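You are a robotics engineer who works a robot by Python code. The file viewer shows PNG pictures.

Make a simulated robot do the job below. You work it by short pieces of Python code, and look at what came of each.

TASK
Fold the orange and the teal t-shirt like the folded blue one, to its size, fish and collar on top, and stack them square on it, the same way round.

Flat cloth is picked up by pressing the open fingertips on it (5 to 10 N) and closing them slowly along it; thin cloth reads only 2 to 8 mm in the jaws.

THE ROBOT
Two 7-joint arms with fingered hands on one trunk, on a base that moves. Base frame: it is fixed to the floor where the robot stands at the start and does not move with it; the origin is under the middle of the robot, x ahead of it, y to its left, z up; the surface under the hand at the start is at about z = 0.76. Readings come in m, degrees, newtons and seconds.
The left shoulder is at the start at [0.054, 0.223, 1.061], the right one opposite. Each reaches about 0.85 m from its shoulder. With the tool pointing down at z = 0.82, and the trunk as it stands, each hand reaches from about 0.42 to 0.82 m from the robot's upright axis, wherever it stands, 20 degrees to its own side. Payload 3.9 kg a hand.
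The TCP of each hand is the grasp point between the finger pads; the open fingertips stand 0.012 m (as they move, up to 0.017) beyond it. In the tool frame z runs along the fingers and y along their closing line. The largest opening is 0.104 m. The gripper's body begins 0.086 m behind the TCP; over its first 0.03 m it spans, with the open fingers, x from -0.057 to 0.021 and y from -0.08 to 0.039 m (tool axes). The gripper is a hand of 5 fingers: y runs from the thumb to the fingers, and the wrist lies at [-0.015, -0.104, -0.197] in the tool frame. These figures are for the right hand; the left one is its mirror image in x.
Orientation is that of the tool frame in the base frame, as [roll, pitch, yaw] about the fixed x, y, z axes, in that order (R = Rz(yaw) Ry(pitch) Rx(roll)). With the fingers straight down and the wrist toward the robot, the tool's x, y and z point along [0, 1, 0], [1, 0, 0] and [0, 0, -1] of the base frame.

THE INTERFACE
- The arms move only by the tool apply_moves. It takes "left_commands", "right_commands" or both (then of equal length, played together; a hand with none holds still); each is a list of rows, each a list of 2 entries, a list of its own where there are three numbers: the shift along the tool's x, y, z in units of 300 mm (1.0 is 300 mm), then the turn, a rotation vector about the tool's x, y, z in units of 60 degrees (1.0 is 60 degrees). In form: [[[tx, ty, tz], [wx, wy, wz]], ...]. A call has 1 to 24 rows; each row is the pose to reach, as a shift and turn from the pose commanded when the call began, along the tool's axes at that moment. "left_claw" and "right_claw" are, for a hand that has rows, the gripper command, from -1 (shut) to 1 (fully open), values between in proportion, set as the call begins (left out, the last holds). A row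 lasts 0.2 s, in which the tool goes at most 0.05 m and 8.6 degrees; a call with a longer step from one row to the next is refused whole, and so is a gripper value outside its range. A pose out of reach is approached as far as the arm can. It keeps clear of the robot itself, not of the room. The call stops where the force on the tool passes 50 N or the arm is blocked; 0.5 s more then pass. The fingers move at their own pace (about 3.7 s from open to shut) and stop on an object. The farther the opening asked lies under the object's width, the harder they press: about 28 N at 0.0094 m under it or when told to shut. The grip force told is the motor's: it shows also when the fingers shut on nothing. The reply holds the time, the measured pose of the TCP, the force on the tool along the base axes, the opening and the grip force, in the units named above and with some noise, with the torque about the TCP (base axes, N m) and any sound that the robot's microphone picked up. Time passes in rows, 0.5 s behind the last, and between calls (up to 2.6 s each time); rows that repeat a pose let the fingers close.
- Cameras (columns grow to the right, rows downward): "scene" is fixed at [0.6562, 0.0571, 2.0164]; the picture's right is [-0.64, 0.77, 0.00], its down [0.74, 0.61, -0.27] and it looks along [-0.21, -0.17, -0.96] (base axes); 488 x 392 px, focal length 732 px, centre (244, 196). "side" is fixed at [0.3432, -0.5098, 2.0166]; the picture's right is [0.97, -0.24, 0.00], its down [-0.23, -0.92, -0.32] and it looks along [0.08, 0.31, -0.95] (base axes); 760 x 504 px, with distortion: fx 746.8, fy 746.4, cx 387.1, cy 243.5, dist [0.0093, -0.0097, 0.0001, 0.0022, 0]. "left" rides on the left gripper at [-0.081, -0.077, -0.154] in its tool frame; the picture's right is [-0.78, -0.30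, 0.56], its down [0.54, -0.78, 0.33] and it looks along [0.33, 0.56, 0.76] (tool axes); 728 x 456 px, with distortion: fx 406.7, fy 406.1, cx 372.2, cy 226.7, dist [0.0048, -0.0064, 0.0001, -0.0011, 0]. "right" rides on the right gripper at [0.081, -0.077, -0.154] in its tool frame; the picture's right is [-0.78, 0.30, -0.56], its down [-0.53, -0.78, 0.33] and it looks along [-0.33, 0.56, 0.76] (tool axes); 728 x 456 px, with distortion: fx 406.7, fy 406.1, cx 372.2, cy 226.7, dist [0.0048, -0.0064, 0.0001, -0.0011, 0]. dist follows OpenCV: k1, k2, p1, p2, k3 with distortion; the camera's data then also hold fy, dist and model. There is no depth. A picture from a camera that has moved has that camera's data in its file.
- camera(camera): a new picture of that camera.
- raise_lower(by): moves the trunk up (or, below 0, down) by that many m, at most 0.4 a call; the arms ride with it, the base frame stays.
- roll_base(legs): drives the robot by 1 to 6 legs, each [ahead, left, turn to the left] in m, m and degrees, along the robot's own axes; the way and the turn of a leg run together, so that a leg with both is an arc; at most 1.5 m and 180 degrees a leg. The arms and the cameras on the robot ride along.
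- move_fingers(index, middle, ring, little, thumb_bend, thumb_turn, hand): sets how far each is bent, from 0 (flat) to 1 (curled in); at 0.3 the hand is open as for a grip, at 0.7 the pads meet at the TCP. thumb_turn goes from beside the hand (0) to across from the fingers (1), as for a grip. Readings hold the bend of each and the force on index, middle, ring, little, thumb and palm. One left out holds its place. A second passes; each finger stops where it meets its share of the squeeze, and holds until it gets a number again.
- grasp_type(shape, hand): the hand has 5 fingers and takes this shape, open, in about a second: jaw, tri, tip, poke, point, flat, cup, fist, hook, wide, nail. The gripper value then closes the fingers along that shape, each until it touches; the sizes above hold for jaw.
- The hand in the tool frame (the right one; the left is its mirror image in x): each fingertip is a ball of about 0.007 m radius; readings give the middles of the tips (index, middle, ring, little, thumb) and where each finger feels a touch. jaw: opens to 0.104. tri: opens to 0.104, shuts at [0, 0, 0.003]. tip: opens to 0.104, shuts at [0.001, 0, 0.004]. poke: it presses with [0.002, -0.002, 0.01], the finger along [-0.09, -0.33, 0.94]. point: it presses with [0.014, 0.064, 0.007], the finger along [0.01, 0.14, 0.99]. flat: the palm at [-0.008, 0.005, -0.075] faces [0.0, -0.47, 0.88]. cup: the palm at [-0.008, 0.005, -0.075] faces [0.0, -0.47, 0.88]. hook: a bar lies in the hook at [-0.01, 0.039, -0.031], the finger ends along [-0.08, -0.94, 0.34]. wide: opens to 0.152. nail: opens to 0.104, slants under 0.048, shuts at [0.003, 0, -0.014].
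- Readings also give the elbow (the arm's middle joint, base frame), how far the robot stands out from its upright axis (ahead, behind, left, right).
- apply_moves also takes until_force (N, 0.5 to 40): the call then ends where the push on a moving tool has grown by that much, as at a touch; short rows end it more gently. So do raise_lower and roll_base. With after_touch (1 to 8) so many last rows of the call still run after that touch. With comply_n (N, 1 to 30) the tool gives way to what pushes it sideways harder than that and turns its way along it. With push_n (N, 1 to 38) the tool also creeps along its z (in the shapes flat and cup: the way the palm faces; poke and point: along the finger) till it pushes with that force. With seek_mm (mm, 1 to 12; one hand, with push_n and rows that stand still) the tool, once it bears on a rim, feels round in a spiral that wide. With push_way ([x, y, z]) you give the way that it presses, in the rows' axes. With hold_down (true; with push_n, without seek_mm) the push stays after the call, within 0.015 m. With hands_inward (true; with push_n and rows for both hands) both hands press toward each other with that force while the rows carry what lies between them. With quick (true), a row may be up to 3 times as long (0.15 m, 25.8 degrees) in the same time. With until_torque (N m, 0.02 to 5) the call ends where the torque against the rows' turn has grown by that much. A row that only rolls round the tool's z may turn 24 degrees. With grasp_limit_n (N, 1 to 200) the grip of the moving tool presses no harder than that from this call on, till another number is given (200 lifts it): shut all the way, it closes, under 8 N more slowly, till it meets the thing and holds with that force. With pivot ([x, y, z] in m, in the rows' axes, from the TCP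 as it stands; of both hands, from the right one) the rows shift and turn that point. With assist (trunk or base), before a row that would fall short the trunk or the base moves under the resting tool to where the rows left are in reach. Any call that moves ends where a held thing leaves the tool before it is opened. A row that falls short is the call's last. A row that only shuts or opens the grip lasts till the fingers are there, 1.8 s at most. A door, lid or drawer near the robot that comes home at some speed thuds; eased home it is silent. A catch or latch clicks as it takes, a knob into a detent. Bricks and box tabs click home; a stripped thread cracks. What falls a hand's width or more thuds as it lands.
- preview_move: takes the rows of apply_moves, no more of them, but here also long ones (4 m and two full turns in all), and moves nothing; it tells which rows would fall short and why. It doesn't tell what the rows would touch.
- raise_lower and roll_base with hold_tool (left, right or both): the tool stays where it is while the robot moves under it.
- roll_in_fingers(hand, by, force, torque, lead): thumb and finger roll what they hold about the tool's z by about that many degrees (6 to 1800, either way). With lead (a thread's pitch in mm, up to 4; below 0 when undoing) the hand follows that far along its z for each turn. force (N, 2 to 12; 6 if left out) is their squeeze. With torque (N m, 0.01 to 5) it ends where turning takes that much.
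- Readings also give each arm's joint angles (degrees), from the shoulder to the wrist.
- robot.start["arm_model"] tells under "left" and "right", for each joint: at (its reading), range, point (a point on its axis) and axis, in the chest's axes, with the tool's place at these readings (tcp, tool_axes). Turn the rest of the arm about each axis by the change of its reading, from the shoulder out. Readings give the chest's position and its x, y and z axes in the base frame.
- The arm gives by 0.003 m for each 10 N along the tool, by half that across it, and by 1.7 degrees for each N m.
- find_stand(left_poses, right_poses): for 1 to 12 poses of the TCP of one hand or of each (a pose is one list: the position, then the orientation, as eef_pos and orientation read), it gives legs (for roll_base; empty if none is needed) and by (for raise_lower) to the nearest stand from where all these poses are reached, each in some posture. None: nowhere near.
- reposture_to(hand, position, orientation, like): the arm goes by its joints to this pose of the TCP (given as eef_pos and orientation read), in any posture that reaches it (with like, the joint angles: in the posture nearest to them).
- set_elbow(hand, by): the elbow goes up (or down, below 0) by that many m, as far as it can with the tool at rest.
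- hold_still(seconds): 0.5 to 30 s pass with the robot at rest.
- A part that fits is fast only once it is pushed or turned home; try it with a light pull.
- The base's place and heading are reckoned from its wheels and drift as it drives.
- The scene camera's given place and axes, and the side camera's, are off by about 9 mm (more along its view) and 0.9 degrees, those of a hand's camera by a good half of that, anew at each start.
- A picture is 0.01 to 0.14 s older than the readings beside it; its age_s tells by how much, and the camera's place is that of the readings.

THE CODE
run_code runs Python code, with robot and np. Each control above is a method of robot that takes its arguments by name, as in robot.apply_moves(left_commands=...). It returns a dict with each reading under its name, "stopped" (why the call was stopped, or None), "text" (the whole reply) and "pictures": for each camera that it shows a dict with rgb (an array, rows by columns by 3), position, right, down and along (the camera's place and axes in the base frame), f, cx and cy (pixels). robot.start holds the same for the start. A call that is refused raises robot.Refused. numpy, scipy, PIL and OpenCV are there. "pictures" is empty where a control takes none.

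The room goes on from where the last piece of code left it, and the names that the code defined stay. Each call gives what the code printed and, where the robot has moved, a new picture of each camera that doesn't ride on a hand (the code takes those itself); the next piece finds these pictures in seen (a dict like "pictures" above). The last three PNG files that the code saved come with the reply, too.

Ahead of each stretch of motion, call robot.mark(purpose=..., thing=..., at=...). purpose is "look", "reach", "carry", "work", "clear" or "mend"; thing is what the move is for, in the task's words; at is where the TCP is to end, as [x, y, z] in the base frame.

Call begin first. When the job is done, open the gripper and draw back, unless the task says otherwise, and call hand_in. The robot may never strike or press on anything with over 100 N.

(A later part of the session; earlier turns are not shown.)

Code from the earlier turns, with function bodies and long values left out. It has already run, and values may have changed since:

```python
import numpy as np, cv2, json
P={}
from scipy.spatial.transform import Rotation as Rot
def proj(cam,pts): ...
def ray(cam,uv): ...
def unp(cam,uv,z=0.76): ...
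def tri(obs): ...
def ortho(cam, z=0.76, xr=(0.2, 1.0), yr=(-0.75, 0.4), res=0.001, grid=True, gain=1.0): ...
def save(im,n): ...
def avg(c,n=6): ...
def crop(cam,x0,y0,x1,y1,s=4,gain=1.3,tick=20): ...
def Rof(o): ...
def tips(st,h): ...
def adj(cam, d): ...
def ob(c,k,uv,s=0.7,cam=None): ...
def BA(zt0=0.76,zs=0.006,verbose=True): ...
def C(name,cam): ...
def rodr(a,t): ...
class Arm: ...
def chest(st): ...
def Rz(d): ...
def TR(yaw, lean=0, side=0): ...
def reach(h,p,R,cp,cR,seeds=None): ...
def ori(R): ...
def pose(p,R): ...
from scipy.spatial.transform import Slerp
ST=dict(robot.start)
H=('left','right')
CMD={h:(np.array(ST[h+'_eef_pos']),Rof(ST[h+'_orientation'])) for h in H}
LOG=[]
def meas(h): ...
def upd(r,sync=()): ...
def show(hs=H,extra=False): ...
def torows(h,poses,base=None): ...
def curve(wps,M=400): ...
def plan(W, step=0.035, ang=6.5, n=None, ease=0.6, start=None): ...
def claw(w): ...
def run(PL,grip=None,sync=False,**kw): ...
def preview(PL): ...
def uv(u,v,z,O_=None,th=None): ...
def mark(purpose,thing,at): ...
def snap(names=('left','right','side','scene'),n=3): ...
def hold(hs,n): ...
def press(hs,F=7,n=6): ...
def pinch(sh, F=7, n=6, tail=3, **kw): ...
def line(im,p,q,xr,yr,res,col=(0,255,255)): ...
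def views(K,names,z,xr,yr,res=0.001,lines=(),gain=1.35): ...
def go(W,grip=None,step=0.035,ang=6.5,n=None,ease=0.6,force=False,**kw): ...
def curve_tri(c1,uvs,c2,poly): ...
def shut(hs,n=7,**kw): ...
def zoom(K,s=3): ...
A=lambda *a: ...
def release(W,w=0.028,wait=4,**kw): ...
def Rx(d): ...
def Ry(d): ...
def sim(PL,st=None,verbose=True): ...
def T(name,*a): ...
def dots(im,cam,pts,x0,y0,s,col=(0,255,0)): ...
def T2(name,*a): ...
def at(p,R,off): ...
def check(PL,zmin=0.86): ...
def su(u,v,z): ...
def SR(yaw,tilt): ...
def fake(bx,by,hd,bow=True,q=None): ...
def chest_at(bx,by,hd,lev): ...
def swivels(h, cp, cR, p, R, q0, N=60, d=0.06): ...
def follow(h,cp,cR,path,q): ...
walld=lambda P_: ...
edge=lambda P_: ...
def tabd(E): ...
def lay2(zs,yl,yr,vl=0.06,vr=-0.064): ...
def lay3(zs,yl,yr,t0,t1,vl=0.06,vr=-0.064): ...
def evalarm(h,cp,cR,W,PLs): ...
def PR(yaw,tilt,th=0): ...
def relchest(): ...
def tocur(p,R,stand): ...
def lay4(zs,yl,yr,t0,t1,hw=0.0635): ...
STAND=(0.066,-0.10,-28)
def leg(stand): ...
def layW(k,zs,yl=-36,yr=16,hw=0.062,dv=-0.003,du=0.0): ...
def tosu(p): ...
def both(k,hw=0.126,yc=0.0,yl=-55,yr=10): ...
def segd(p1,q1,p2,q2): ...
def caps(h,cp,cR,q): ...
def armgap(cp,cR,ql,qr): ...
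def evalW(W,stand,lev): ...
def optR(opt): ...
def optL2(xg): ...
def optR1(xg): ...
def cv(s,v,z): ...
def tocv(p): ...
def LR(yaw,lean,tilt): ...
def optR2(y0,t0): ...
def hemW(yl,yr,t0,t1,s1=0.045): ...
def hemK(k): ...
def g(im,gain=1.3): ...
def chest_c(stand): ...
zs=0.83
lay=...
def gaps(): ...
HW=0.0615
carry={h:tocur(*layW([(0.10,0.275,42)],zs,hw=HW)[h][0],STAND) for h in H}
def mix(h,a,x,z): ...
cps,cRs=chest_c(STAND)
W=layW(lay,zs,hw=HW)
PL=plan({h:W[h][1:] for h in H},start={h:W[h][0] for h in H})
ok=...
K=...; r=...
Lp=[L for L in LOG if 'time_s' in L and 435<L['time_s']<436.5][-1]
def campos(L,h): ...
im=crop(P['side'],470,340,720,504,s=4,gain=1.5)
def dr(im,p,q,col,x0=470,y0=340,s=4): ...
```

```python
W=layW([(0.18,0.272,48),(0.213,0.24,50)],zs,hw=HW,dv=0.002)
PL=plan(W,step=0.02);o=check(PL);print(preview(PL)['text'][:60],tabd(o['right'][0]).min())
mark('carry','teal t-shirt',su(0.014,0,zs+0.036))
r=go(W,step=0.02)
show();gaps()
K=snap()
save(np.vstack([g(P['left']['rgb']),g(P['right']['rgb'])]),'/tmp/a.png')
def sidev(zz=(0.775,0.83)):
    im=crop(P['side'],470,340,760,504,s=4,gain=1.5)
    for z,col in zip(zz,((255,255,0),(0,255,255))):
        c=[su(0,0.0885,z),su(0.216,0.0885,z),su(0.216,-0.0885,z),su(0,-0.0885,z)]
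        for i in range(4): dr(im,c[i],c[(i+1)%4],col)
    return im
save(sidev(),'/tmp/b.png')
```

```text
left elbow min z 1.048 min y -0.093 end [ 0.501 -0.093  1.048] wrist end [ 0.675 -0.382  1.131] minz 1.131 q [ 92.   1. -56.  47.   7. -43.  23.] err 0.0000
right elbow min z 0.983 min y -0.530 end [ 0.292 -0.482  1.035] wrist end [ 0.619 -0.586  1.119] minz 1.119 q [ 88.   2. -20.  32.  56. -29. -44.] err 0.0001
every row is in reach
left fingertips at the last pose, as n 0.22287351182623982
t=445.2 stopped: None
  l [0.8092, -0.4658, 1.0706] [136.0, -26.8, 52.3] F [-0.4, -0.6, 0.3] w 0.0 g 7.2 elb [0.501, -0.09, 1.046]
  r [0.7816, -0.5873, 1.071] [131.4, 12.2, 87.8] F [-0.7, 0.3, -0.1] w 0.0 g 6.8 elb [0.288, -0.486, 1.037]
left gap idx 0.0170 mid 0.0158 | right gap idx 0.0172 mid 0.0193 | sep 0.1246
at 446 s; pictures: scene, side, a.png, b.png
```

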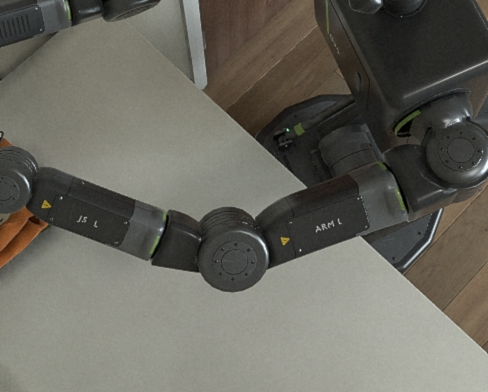

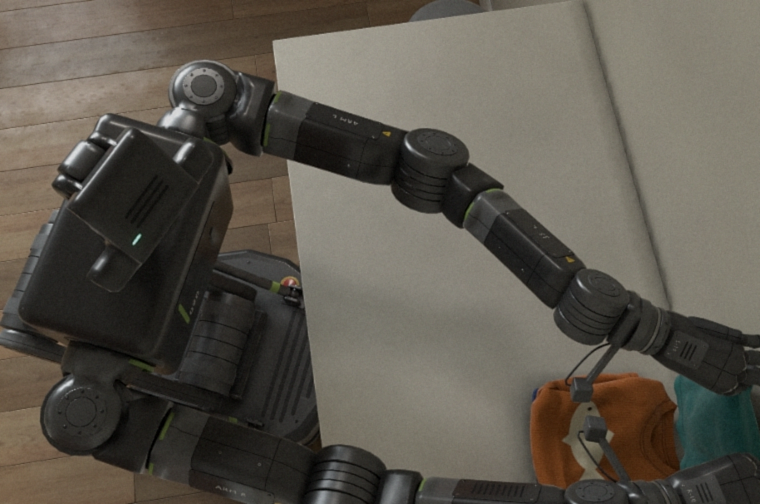

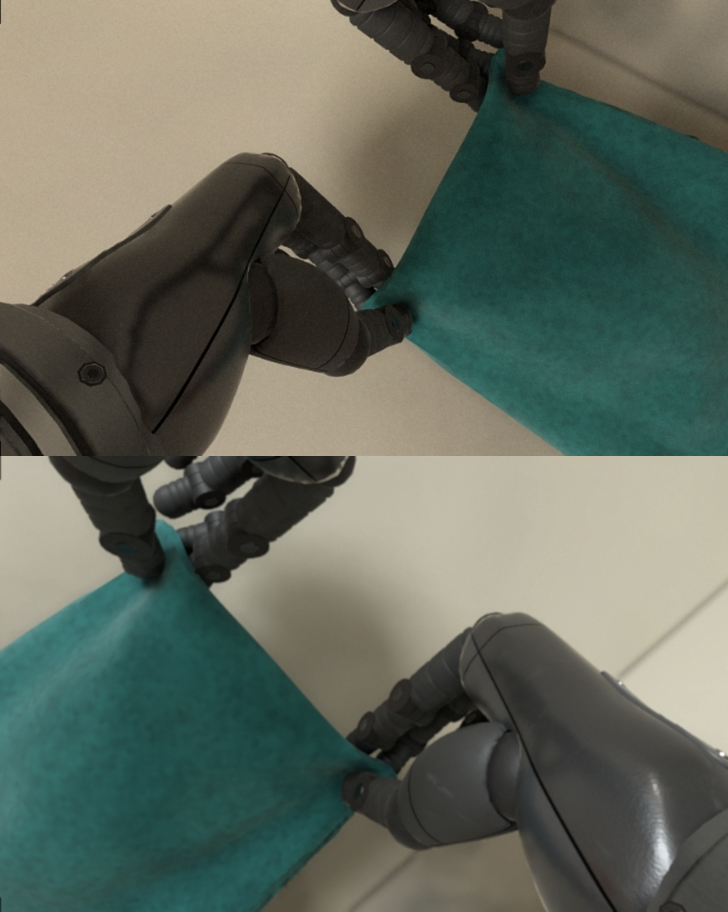

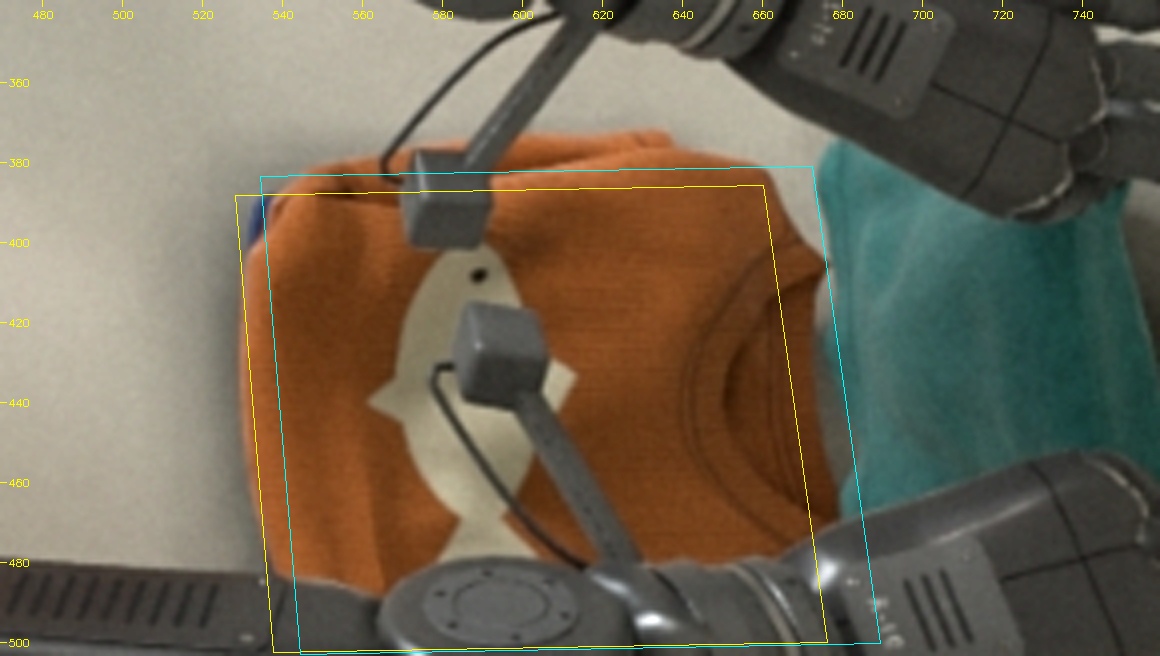

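```python
W=layW([(0.205,0.198,50),(0.166,0.170,48),(0.112,0.136,44),(0.060,0.092,38),(0.042,0.068,36)],zs,hw=HW,dv=0.000)
PL=plan(W,step=0.02);o=check(PL);print(len(PL['left']),preview(PL)['text'][:30],tabd(o['right'][0]).min(),walld(o['right'][0]).min())
r=go(W,step=0.02)
show();gaps()
K=snap()
save(np.vstack([g(P['left']['rgb']),g(P['right']['rgb'])]),'/tmp/a.png')
save(sidev((0.775,0.85)),'/tmp/b.png')
```

```text
left elbow min z 0.912 min y -0.093 end [ 0.484 -0.036  0.912] wrist end [ 0.527 -0.351  0.993] minz 0.993 q [ 66.   8. -59.  89.  -1. -71.  35.] err 0.0002
right elbow min z 0.856 min y -0.521 end [ 0.152 -0.521  0.856] wrist end [ 0.468 -0.554  0.984] minz 0.984 q [ 50.  20. -21.  90.  37. -50. -12.] err 0.0002
17 every row is in reach
left fin 0.13237184740163305 0.12898675344867738
t=450.5 stopped: None
  l [0.6414, -0.4308, 0.8985] [149.3, -20.2, 47.0] F [0.2, -0.4, 0.5] w 0.0 g 7.1 elb [0.484, -0.033, 0.913]
  r [0.6145, -0.5516, 0.8988] [145.1, 9.1, 90.3] F [-0.5, -0.1, 0.0] w 0.0 g 6.9 elb [0.152, -0.519, 0.855]
left gap idx 0.0170 mid 0.0151 | right gap idx 0.0172 mid 0.0193 | sep 0.1238
at 452 s; pictures: scene, side, a.png, b.png
```

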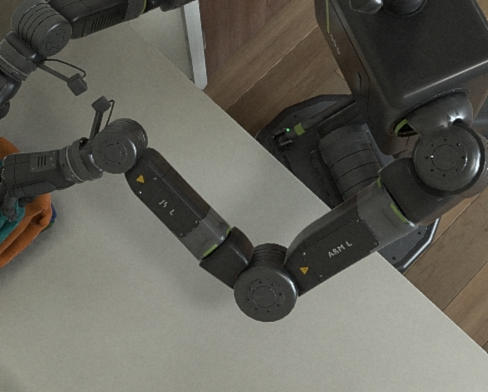

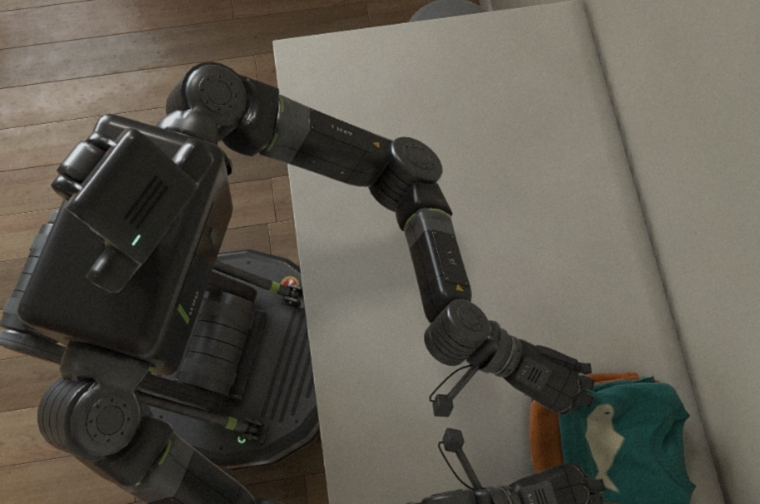

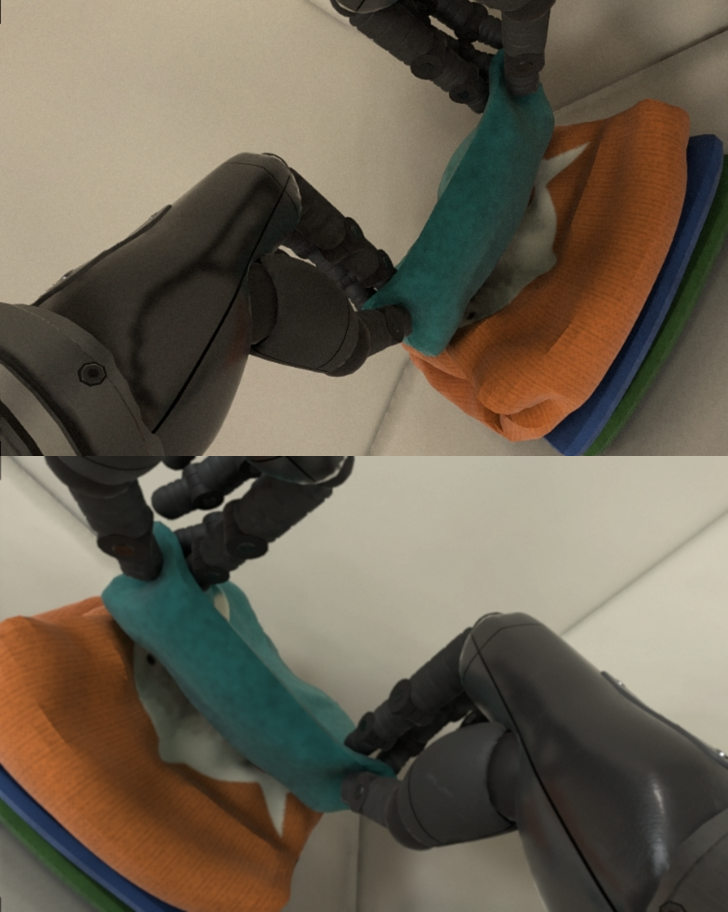

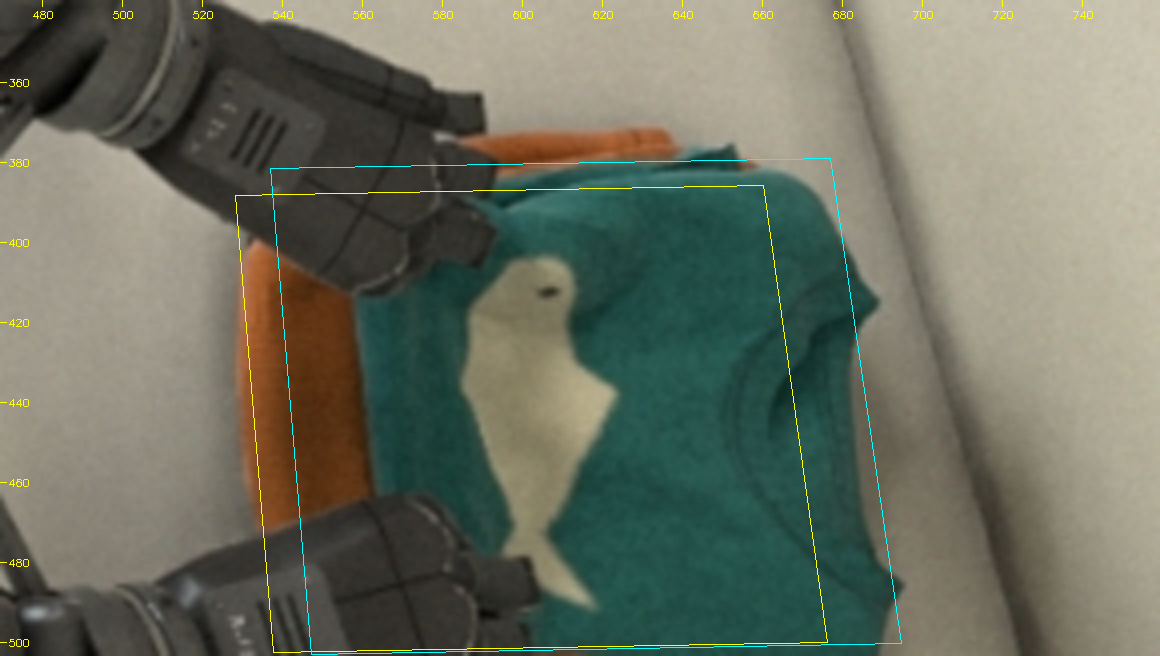

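```python
pts={'teal tipL':(689,415),'teal tipR':(695,486),'teal shL':(668,383),'teal edgeL':(630,382),'teal hemL':(653,376),'teal near':(560,440),'or tipL':(677,406),'or tipR':(681,472),'or shL':(661,382),'or hemL':(636,372),'or near':(529,440)}
for n,uv_ in pts.items():
    print(n,[np.round(np.ravel(tosu(unp(K['side'],uv_,z)))[:2],3).tolist() for z in (0.80,0.83,0.86)])
save(np.hstack([crop(P['left'],380,60,728,456,s=2,gain=1.6)[:792],cv2.resize(crop(P['right'],0,60,400,456,s=2,gain=1.3),(800,792))]),'/tmp/a.png')
```

```text
teal tipL [[0.246, 0.039], [0.234, 0.036], [0.222, 0.033]]
teal tipR [[0.239, -0.068], [0.227, -0.068], [0.215, -0.068]]
teal shL [[0.22, 0.09], [0.208, 0.086], [0.197, 0.081]]
teal edgeL [[0.159, 0.092], [0.149, 0.088], [0.14, 0.084]]
teal hemL [[0.197, 0.101], [0.187, 0.097], [0.176, 0.093]]
teal near [[0.038, 0.004], [0.032, 0.002], [0.025, 0.0]]
or tipL [[0.229, 0.053], [0.217, 0.05], [0.206, 0.047]]
or tipR [[0.22, -0.047], [0.209, -0.048], [0.198, -0.049]]
or shL [[0.209, 0.091], [0.198, 0.087], [0.187, 0.083]]
or hemL [[0.171, 0.108], [0.161, 0.104], [0.151, 0.099]]
or near [[-0.01, 0.005], [-0.016, 0.003], [-0.021, 0.001]]
at 452 s; pictures: a.png
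```

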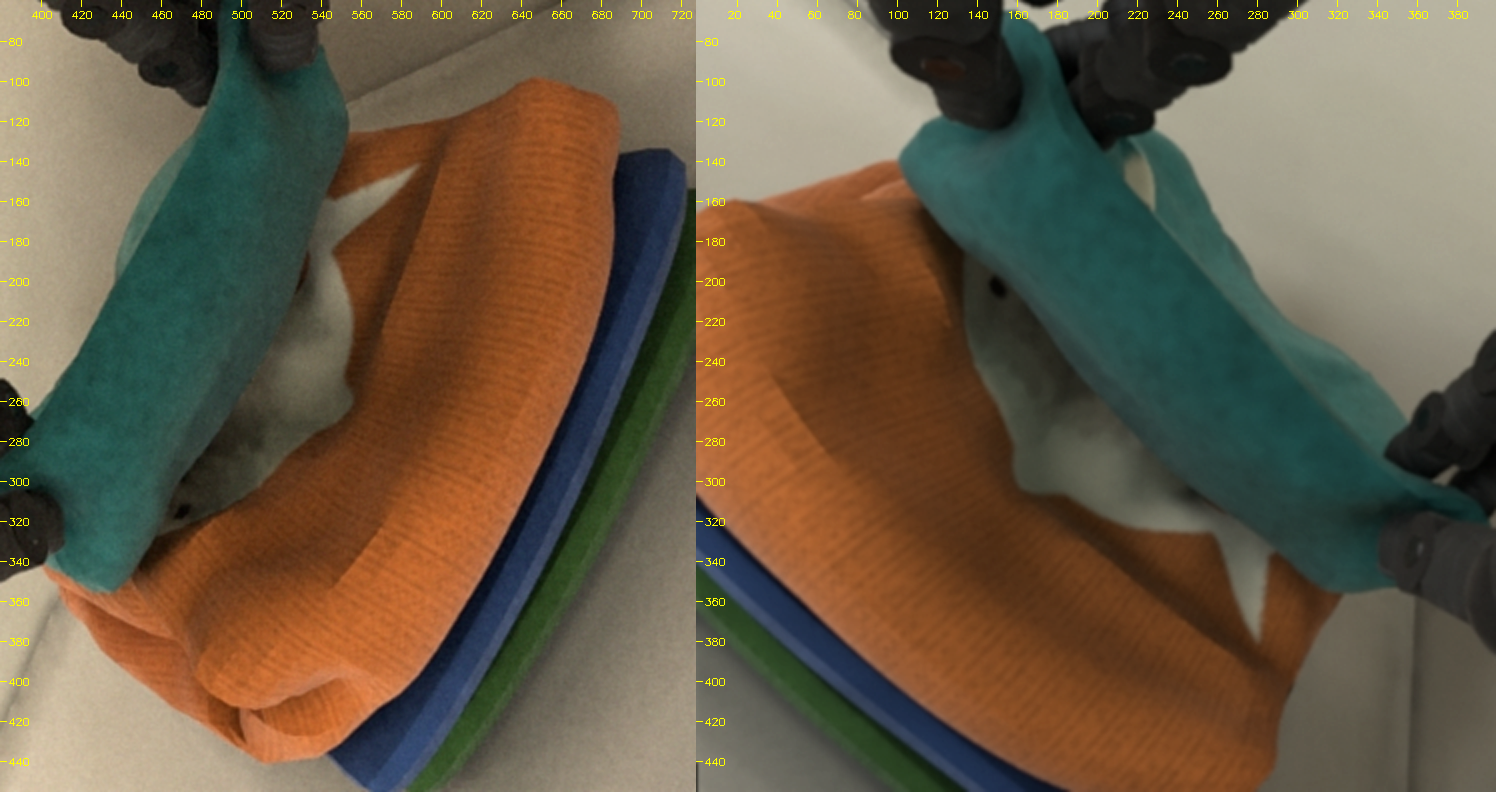

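```python
def lay2(k): return {'left':[(su(u-d,HW+dv,zs+z),SR(-36,t)) for u,z,t,d,dv in k],'right':[(su(u+d,-HW+dv,zs+z),SR(16,t)) for u,z,t,d,dv in k]}
W=lay2([(0.026,0.056,35,0.002,0.001),(0.017,0.044,34,0.003,0.002)])
PL=plan(W,step=0.01);o=check(PL);print(len(PL['left']),preview(PL)['text'][:30],tabd(o['right'][0]).min(),tabd(o['left'][0]).min())
r=go(W,step=0.01)
show();gaps()
K=snap()
save(np.vstack([g(P['left']['rgb']),g(P['right']['rgb'])]),'/tmp/a.png')
save(sidev((0.775,0.85)),'/tmp/b.png')
```

```text
left elbow min z 0.896 min y -0.035 end [ 0.476 -0.028  0.896] wrist end [ 0.503 -0.344  0.974] minz 0.974 q [ 64.   9. -60.  93.  -2. -74.  37.] err 0.0001
right elbow min z 0.841 min y -0.520 end [ 0.132 -0.519  0.841] wrist end [ 0.45  -0.548  0.965] minz 0.965 q [ 46.  22. -21.  94.  36. -51. -10.] err 0.0001
5 every row is in reach
left fin 0.13327847169918097 0.1359528486642143
t=456.0 stopped: None
  l [0.6144, -0.4228, 0.8742] [151.3, -19.0, 46.4] F [0.2, -0.3, 0.3] w 0.0 g 7.2 elb [0.477, -0.025, 0.898]
  r [0.5931, -0.5449, 0.8751] [147.0, 9.1, 90.6] F [-0.5, 0.1, 0.1] w 0.0 g 7.0 elb [0.131, -0.518, 0.842]
left gap idx 0.0170 mid 0.0151 | right gap idx 0.0172 mid 0.0193 | sep 0.1239
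at 457 s; pictures: scene, side, a.png, b.png
```

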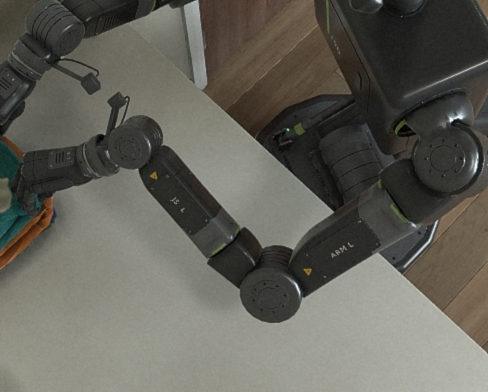

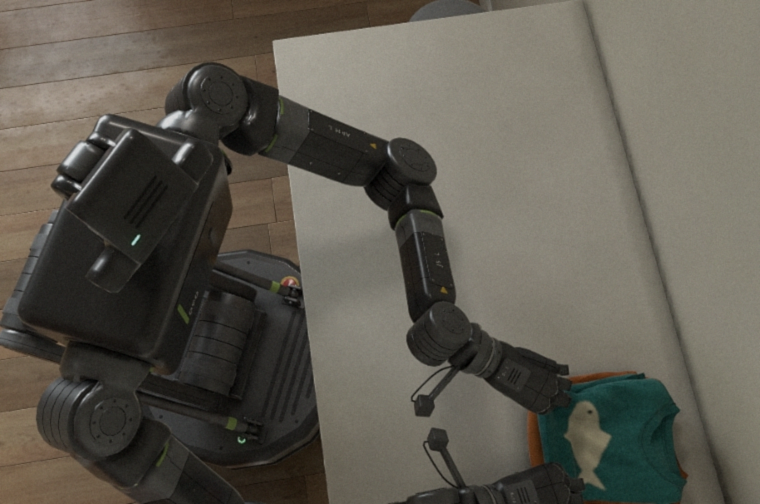

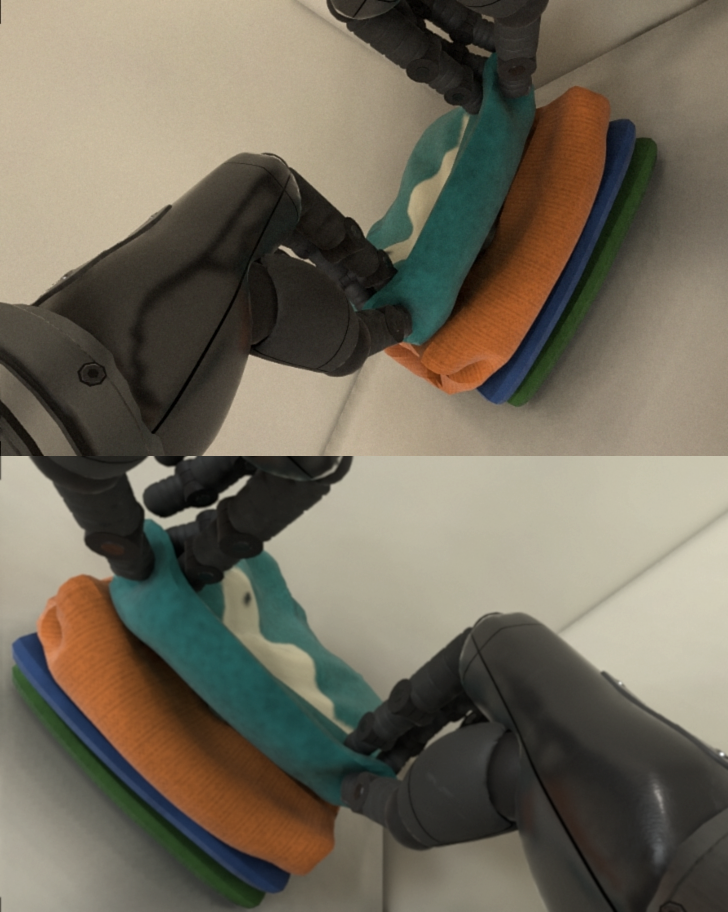

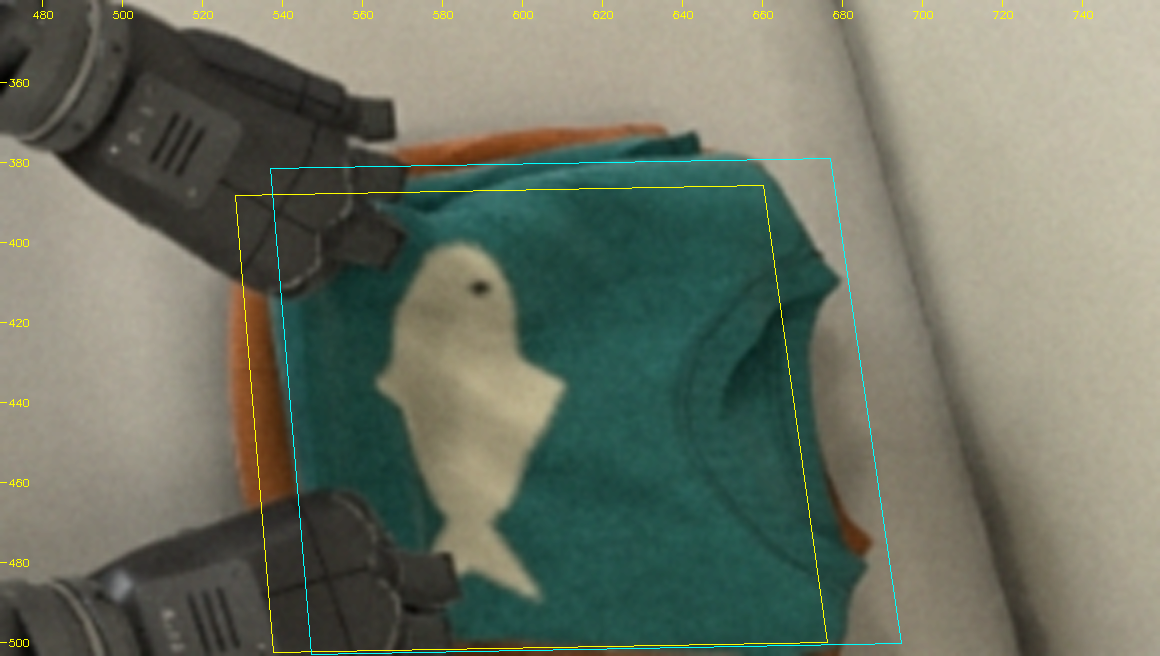

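```python
W=lay2([(0.018,0.034,33,0.003,0.002)])
PL=plan(W,step=0.01);o=check(PL);print(tabd(o['right'][0]).min(),tabd(o['left'][0]).min())
r=go(W,step=0.01)
show();gaps()
W=lay2([(0.014,0.058,33,0.003,0.002),(0.004,0.105,33,0.003,0.002)])
PL=plan(W,step=0.015);o=check(PL)
mark('clear','teal t-shirt',su(0.004,0,zs+0.105))
r=release(W,w=0.03,wait=5,step=0.015)
show();gaps()
K=snap()
save(np.vstack([g(P['left']['rgb']),g(P['right']['rgb'])]),'/tmp/a.png')
save(sidev((0.775,0.85)),'/tmp/b.png')
```

```text
left elbow min z 0.895 min y -0.027 end [ 0.476 -0.027  0.895] wrist end [ 0.506 -0.344  0.966] minz 0.966 q [ 63.   9. -61.  92.  -2. -73.  38.] err 0.0001
right elbow min z 0.841 min y -0.518 end [ 0.132 -0.518  0.841] wrist end [ 0.453 -0.549  0.957] minz 0.957 q [ 46.  22. -21.  93.  36. -51. -11.] err 0.0001
0.13894517974064013 0.1352949302502623
t=457.6 stopped: None
  l [0.6153, -0.4227, 0.8646] [152.1, -18.6, 46.2] F [0.2, -0.4, 0.7] w 0.0 g 7.2 elb [0.475, -0.024, 0.895]
  r [0.5942, -0.5454, 0.865] [147.9, 8.8, 90.7] F [-0.8, 0.4, 0.1] w 0.0 g 6.7 elb [0.131, -0.517, 0.841]
left gap idx 0.0170 mid 0.0151 | right gap idx 0.0172 mid 0.0193 | sep 0.1245
left elbow min z 0.897 min y -0.043 end [ 0.488 -0.043  0.925] wrist end [ 0.492 -0.341  1.037] minz 0.972 q [ 69.   8. -57.  97.   4. -82.  34.] err 0.0002
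right elbow min z 0.843 min y -0.534 end [ 0.147 -0.534  0.864] wrist end [ 0.439 -0.546  1.028] minz 0.964 q [ 51.  23. -20.  99.  37. -61.  -6.] err 0.0001
t=461.9 stopped: None
  l [0.6019, -0.42, 0.9351] [152.1, -18.6, 46.0] F [0.0, 0.2, 0.3] w 0.0295 g 0.0 elb [0.487, -0.04, 0.925]
  r [0.5808, -0.5419, 0.9355] [147.9, 8.8, 90.7] F [-0.5, -0.4, 0.1] w 0.0309 g 0.1 elb [0.146, -0.533, 0.865]
left gap idx 0.0453 mid 0.0460 | right gap idx 0.0447 mid 0.0448 | sep 0.1237
at 462 s; pictures: scene, side, a.png, b.png
```

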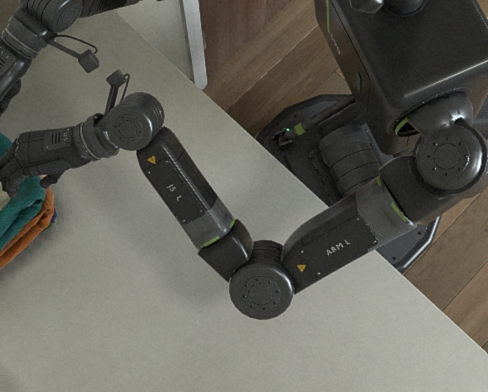

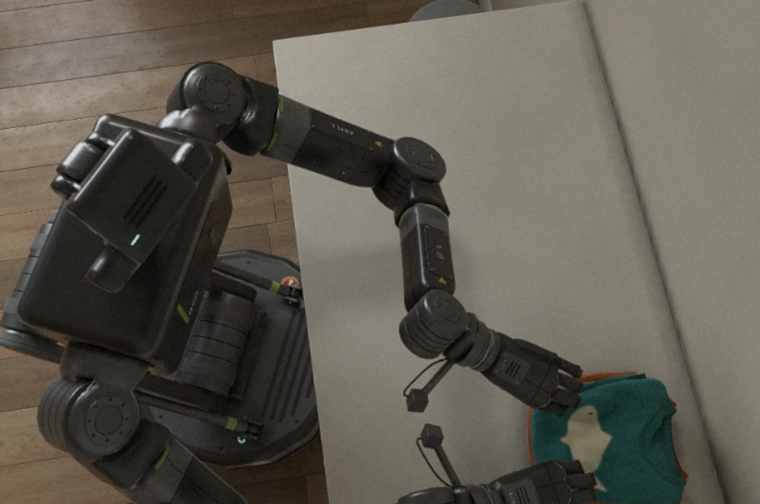

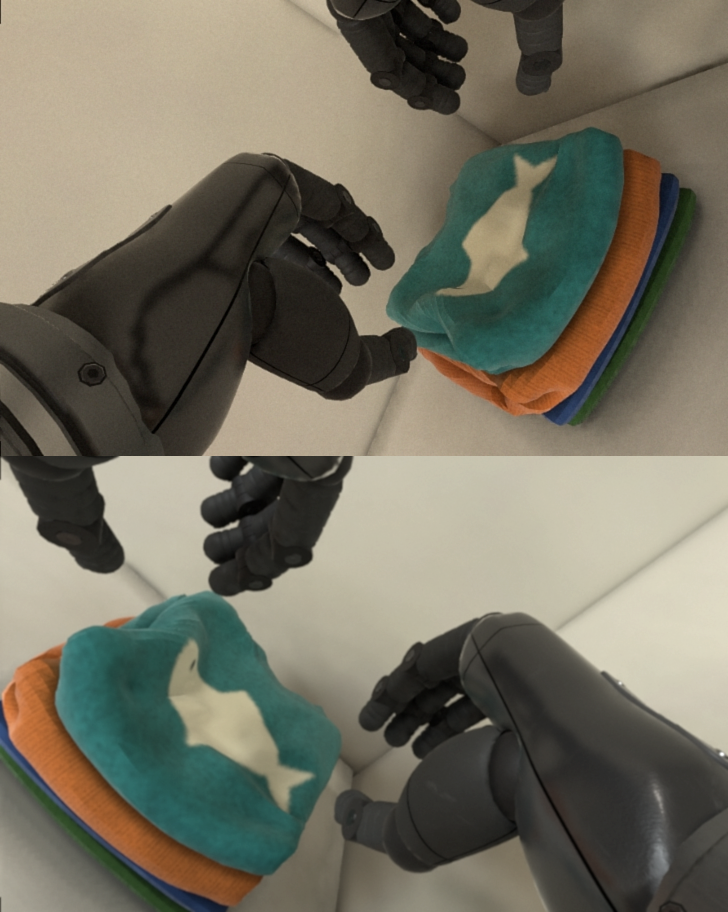

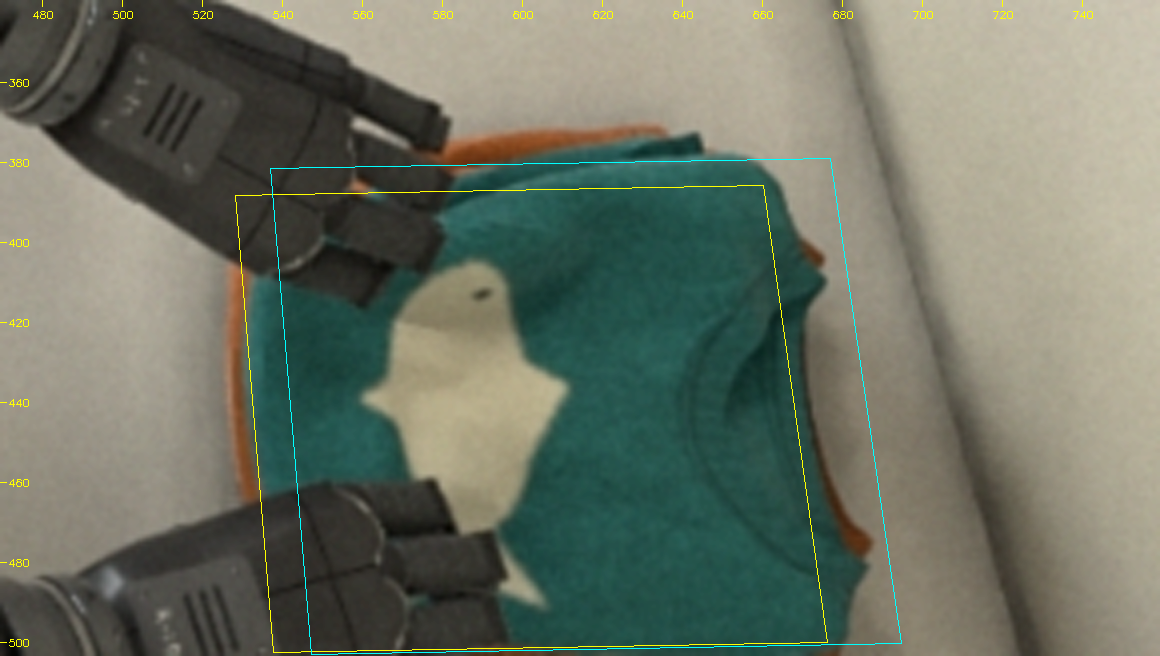

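```python
K=snap(n=5)
save(crop(P['left'],370,110,710,440,s=3,gain=1.7),'/tmp/a.png')
save(crop(P['right'],0,120,360,456,s=3,gain=1.4),'/tmp/b.png')
save(crop(P['scene'],0,110,110,300,s=5,gain=1.5),'/tmp/c.png')
```

```text
at 462 s; pictures: a.png, b.png, c.png
```

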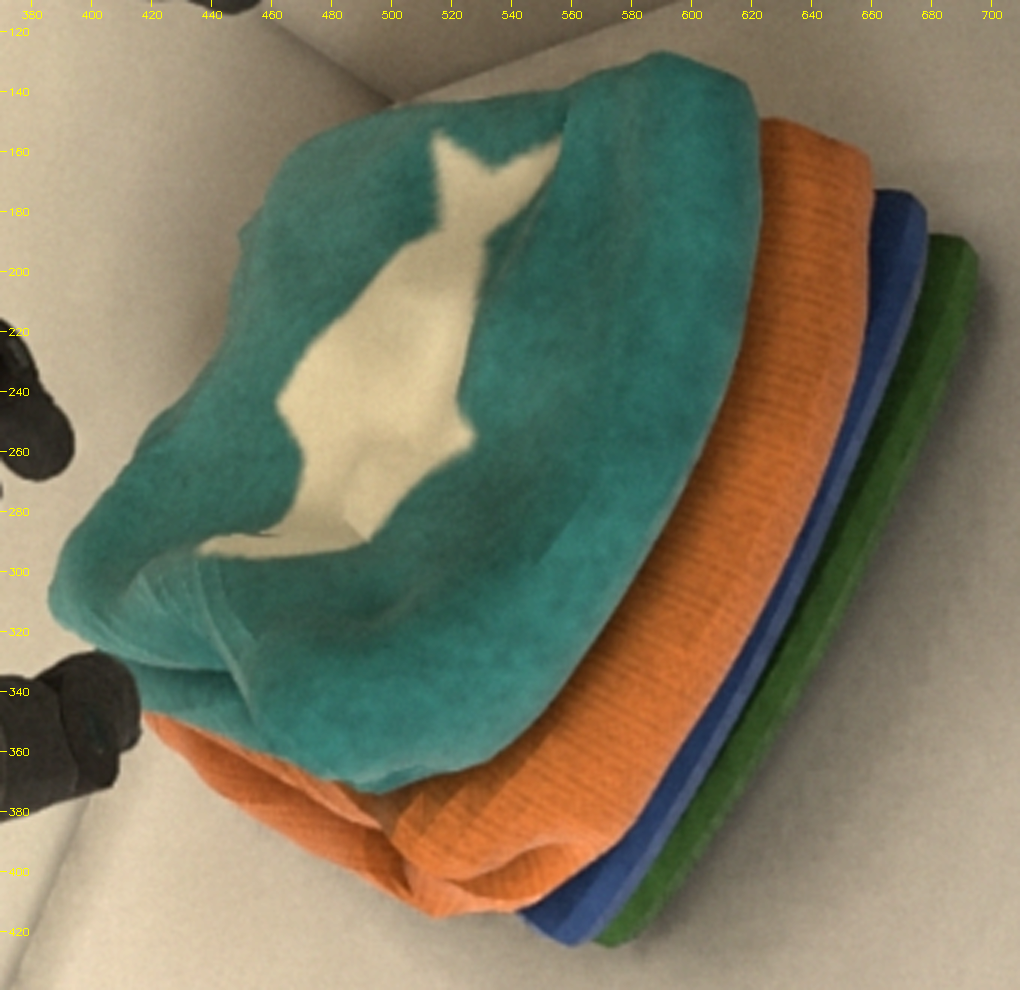

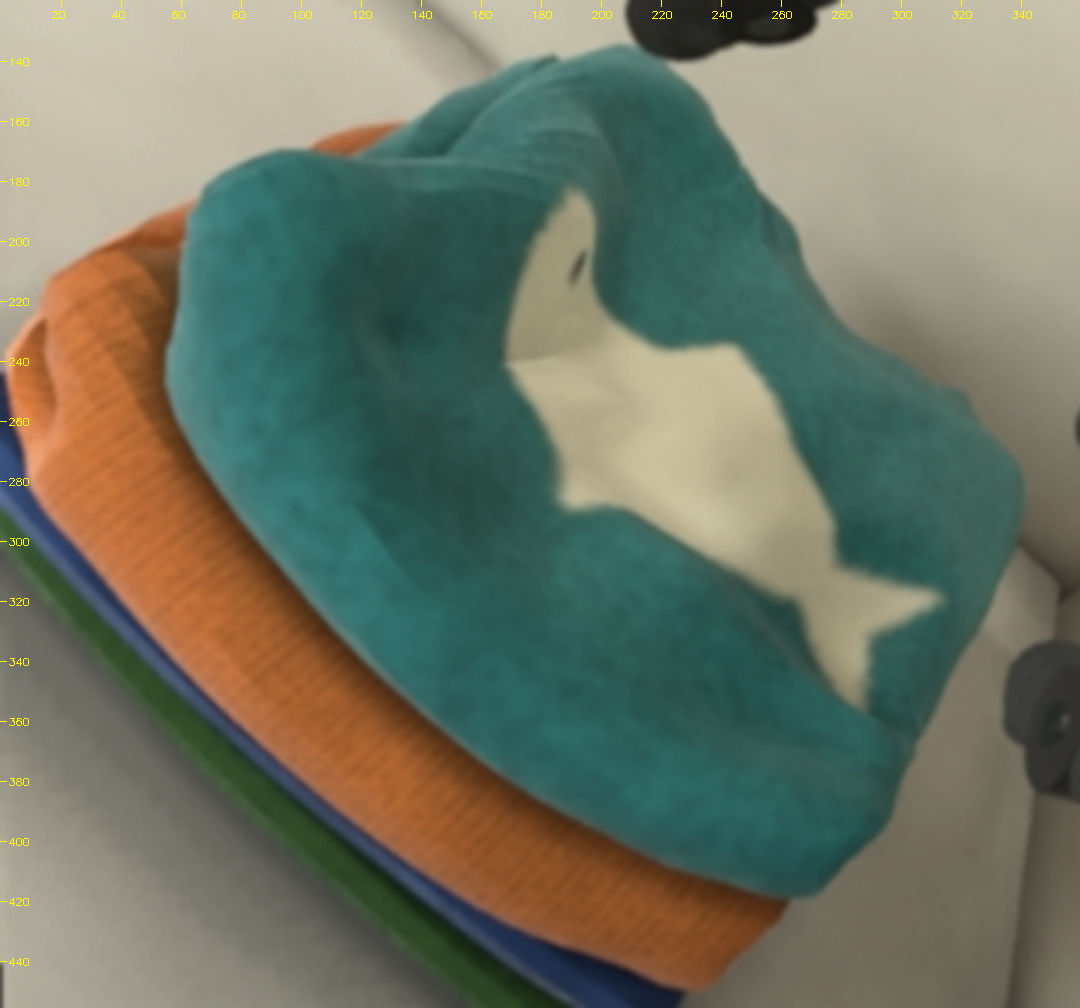

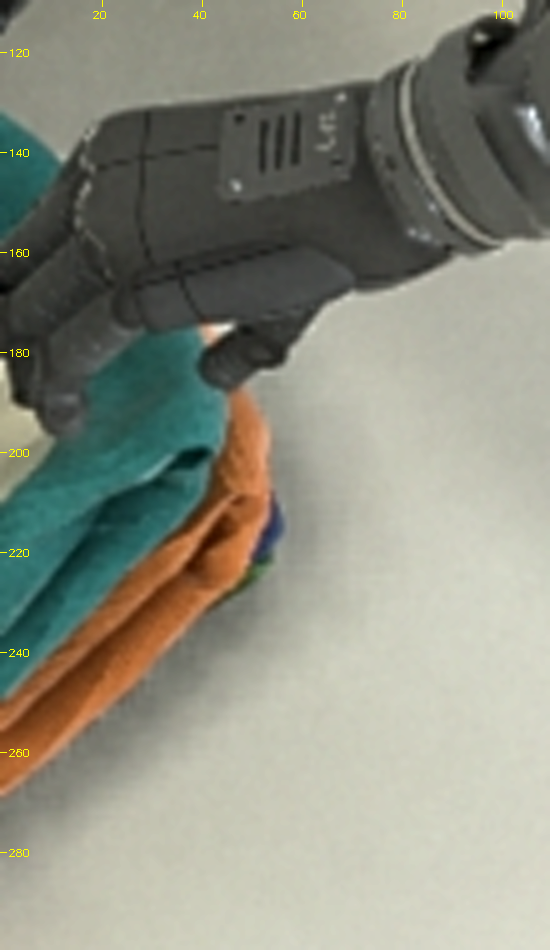

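```python
def TT(n,*a):
    p,e=tri([(K[c],uv_) for c,uv_ in a]);print(n,np.round(np.ravel(tosu(p)),4),e);return p
TT('tail far',('left',(515,153)),('right',(314,319)))
TT('tail near',('left',(556,156)),('right',(287,355)))
TT('fin near',('left',(528,255)),('right',(187,289)))
TT('fin far',('left',(462,244)),('right',(245,235)))
TT('fin near +side',('left',(528,255)),('right',(187,289)),('side',(559,439)))
TT('fin far +side',('left',(462,244)),('right',(245,235)),('side',(611,436)))
TT('tail far+side',('left',(515,153)),('right',(314,319)),('side',(606,491)))
TT('eye',('left',(456,288)),('right',(192,208)),('side',(590,413)))
TT('nose',('left',(435,293)),('right',(191,183)),('side',(588,405)))
TT('teal hemL',('right',(184,139)),('side',(644,373)))
TT('teal tipR',('left',(450,188)),('right',(320,251)),('side',(686,481)))
TT('teal near right corner',('left',(612,133)),('right',(272,415)))
TT('teal near left corner',('left',(505,372)),('right',(68,183)))
TT('orange near right corner',('left',(657,158)),('right',(236,448)))
TT('orange near left corner',('left',(535,413)),('right',(3,238)))
for n,uv_,z in(('blue near R',(676,176),0.776),('blue near L',(560,425),0.776),('green near R',(692,191),0.765),('green near L',(575,425),0.765)):
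    print(n,np.round(np.ravel(tosu(unp(K['left'],uv_,z))),4))
for n,uv_ in(('teal right edge a',(560,139)),('b',(500,144)),('shoulder',(466,160))):
    print(n,[np.round(np.ravel(tosu(unp(K['left'],uv_,z)))[:2],3).tolist() for z in(0.84,0.85,0.86)])
for n,uv_ in(('teal right edge a',(303,368)),('b',(325,330)),('shoulder',(341,287))):
    print(n,[np.round(np.ravel(tosu(unp(K['right'],uv_,z)))[:2],3).tolist() for z in(0.84,0.85,0.86)])
```

```text
tail far [ 0.07  -0.065  0.865] [array([1., 0.]), array([ 0.4, -0.9])]
tail near [ 0.029 -0.06   0.862] [array([ 1.4, -0. ]), array([ 0.6, -1.4])]
fin near [0.016 0.005 0.859] [array([1.3, 0.1]), array([ 0.7, -1.3])]
fin far [0.099 0.008 0.855] [array([0.4, 0.1]), array([ 0.2, -0.4])]
fin near +side [0.025 0.004 0.851] [array([1.6, 1. ]), array([3.8, 0.6]), array([-0.2, -1. ])]
fin far +side [0.104 0.007 0.852] [array([ 0.8, -0.2]), array([1.5, 0.8]), array([-0. , -1.1])]
tail far+side [ 0.087 -0.072  0.855] [array([1.4, 1. ]), array([2.9, 1. ]), array([ 0.2, -1.2])]
eye [0.074 0.041 0.857] [array([1. , 0.2]), array([2.6, 1. ]), array([-0.3, -1.1])]
nose [0.068 0.051 0.873] [array([1.2, 0.3]), array([2.7, 0.5]), array([-0.3, -1. ])]
teal hemL [0.171 0.103 0.835] [array([1.4, 1.3]), array([-0.4, -0.9])]
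teal tipR [ 0.214 -0.056  0.834] [array([ 1.3, -0.8]), array([2.6, 2.7]), array([ 0.3, -3.6])]
teal near right corner [-0.021 -0.063  0.873] [array([ 3.2, -0.5]), array([ 1. , -3.2])]
teal near left corner [-0.019  0.068  0.877] [array([-13.2,  -6.7]), array([-14.2,  10.6])]
orange near right corner [-0.018 -0.068  0.839] [array([ 1. , -0.1]), array([ 0.3, -1. ])]
orange near left corner [0.006 0.085 0.814] [array([2.7, 0.5]), array([ 1.8, -2.6])]
blue near R [ 0.023 -0.094  0.776]
blue near L [0.022 0.089 0.776]
green near R [ 0.017 -0.088  0.765]
green near L [0.022 0.085 0.765]
teal right edge a [[0.067, -0.091], [0.052, -0.083], [0.037, -0.075]]
b [[0.147, -0.097], [0.127, -0.088], [0.108, -0.08]]
shoulder [[0.198, -0.084], [0.176, -0.077], [0.154, -0.069]]
teal right edge a [[0.057, -0.084], [0.045, -0.079], [0.032, -0.074]]
b [[0.108, -0.088], [0.093, -0.083], [0.077, -0.078]]
shoulder [[0.18, -0.087], [0.16, -0.082], [0.14, -0.077]]
at 462 s; pictures: none, as the robot has not moved
```

```python
TT('blue near L',('left',(561,424)),('scene',(55,216)))
TT('green near L',('left',(574,424)),('scene',(53,224)))
TT('orange near L low',('left',(515,414)),('scene',(47,225)))
TT('orange near L dimple',('left',(555,393)),('scene',(46,210)),('right',(14,226)))
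TT('teal near L dimple',('left',(503,367)),('scene',(38,201)))
TT('blue near L side',('left',(561,424)),('scene',(55,216)),('side',(533,390)))
```

```text
blue near L [0.008 0.085 0.793] [array([-0.3, -1.4]), array([0.4, 0.2])]
green near L [0.021 0.085 0.768] [array([0. , 0.2]), array([-0.1, -0. ])]
orange near L low [0.027 0.095 0.808] [array([-0.1, -0.5]), array([0.2, 0.1])]
orange near L dimple [0.009 0.077 0.815] [array([-16.4,   4.3]), array([ 3.1, -0.4]), array([11.1, 17.4])]
teal near L dimple [0.013 0.068 0.846] [array([-0.7, -5.1]), array([1.5, 0.8])]
blue near L side [0.006 0.084 0.793] [array([ 1.7, -0.8]), array([ 1. , -0.7]), array([ 1.5, -0.6])]
at 462 s; pictures: none, as the robot has not moved
```

```python
for pr,yr,tr in(((0.50,-0.48,1.02),16,25),((0.50,-0.44,1.02),25,25),((0.52,-0.42,1.03),28,20)):
    W={'left':[(A(0.595,-0.37,0.985),SR(-33,28)),(A(0.56,-0.17,1.02),SR(-15,20))],'right':[(A(0.555,-0.525,0.985),SR(16,31)),(A(*pr),SR(yr,tr))]}
    PL=plan(W,step=0.03);o=check(PL);cp,cR=chest(ST)
    print(preview(PL)['text'][:30],'wall',walld(o['right'][0]).min().round(3),'tab',tabd(o['right'][0]).min().round(3),tabd(o['left'][0]).min().round(3),'gap',[round(armgap(cp,cR,np.radians(a),np.radians(b)),3) for a,b in zip(o['left'][2][::3],o['right'][2][::3])])
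```

```text
left elbow min z 0.931 min y -0.045 end [0.534 0.138 1.019] wrist end [ 0.456 -0.113  1.142] minz 1.050 q [  83.   42.  -49.  136.   42. -112.   62.] err 0.0000
right elbow min z 0.870 min y -0.554 end [ 0.169 -0.554  0.907] wrist end [ 0.372 -0.486  1.132] minz 1.040 q [ 61.  24. -20. 117.  41. -90.   9.] err 0.0002
!! elbow near wall right 0.097
every row is in reach
left fin wall 0.097 tab 0.145 0.171 gap [np.float64(0.005), np.float64(0.032), np.float64(0.075), np.float64(0.125), np.float64(0.157)]
left elbow min z 0.931 min y -0.045 end [0.534 0.138 1.019] wrist end [ 0.456 -0.113  1.142] minz 1.050 q [  83.   42.  -49.  136.   42. -112.   62.] err 0.0000
right elbow min z 0.870 min y -0.552 end [ 0.18  -0.55   0.912] wrist end [ 0.376 -0.457  1.134] minz 1.040 q [ 63.  23. -23. 118.  45. -91.   6.] err 0.0002
!! elbow near wall right 0.099
every row is in reach
left fin wall 0.099 tab 0.145 0.171 gap [np.float64(0.006), np.float64(0.032), np.float64(0.071), np.float64(0.11), np.float64(0.135)]
left elbow min z 0.931 min y -0.045 end [0.534 0.138 1.019] wrist end [ 0.456 -0.113  1.142] minz 1.050 q [  83.   42.  -49.  136.   42. -112.   62.] err 0.0000
right elbow min z 0.869 min y -0.551 end [ 0.213 -0.539  0.939] wrist end [ 0.407 -0.443  1.155] minz 1.040 q [ 69.  18. -27. 110.  47. -94.   5.] err 0.0002
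!! elbow near wall right 0.1
every row is in reach
left fin wall 0.1 tab 0.145 0.171 gap [np.float64(0.005), np.float64(0.032), np.float64(0.065), np.float64(0.096), np.float64(0.115)]
at 462 s; pictures: scene, side
```

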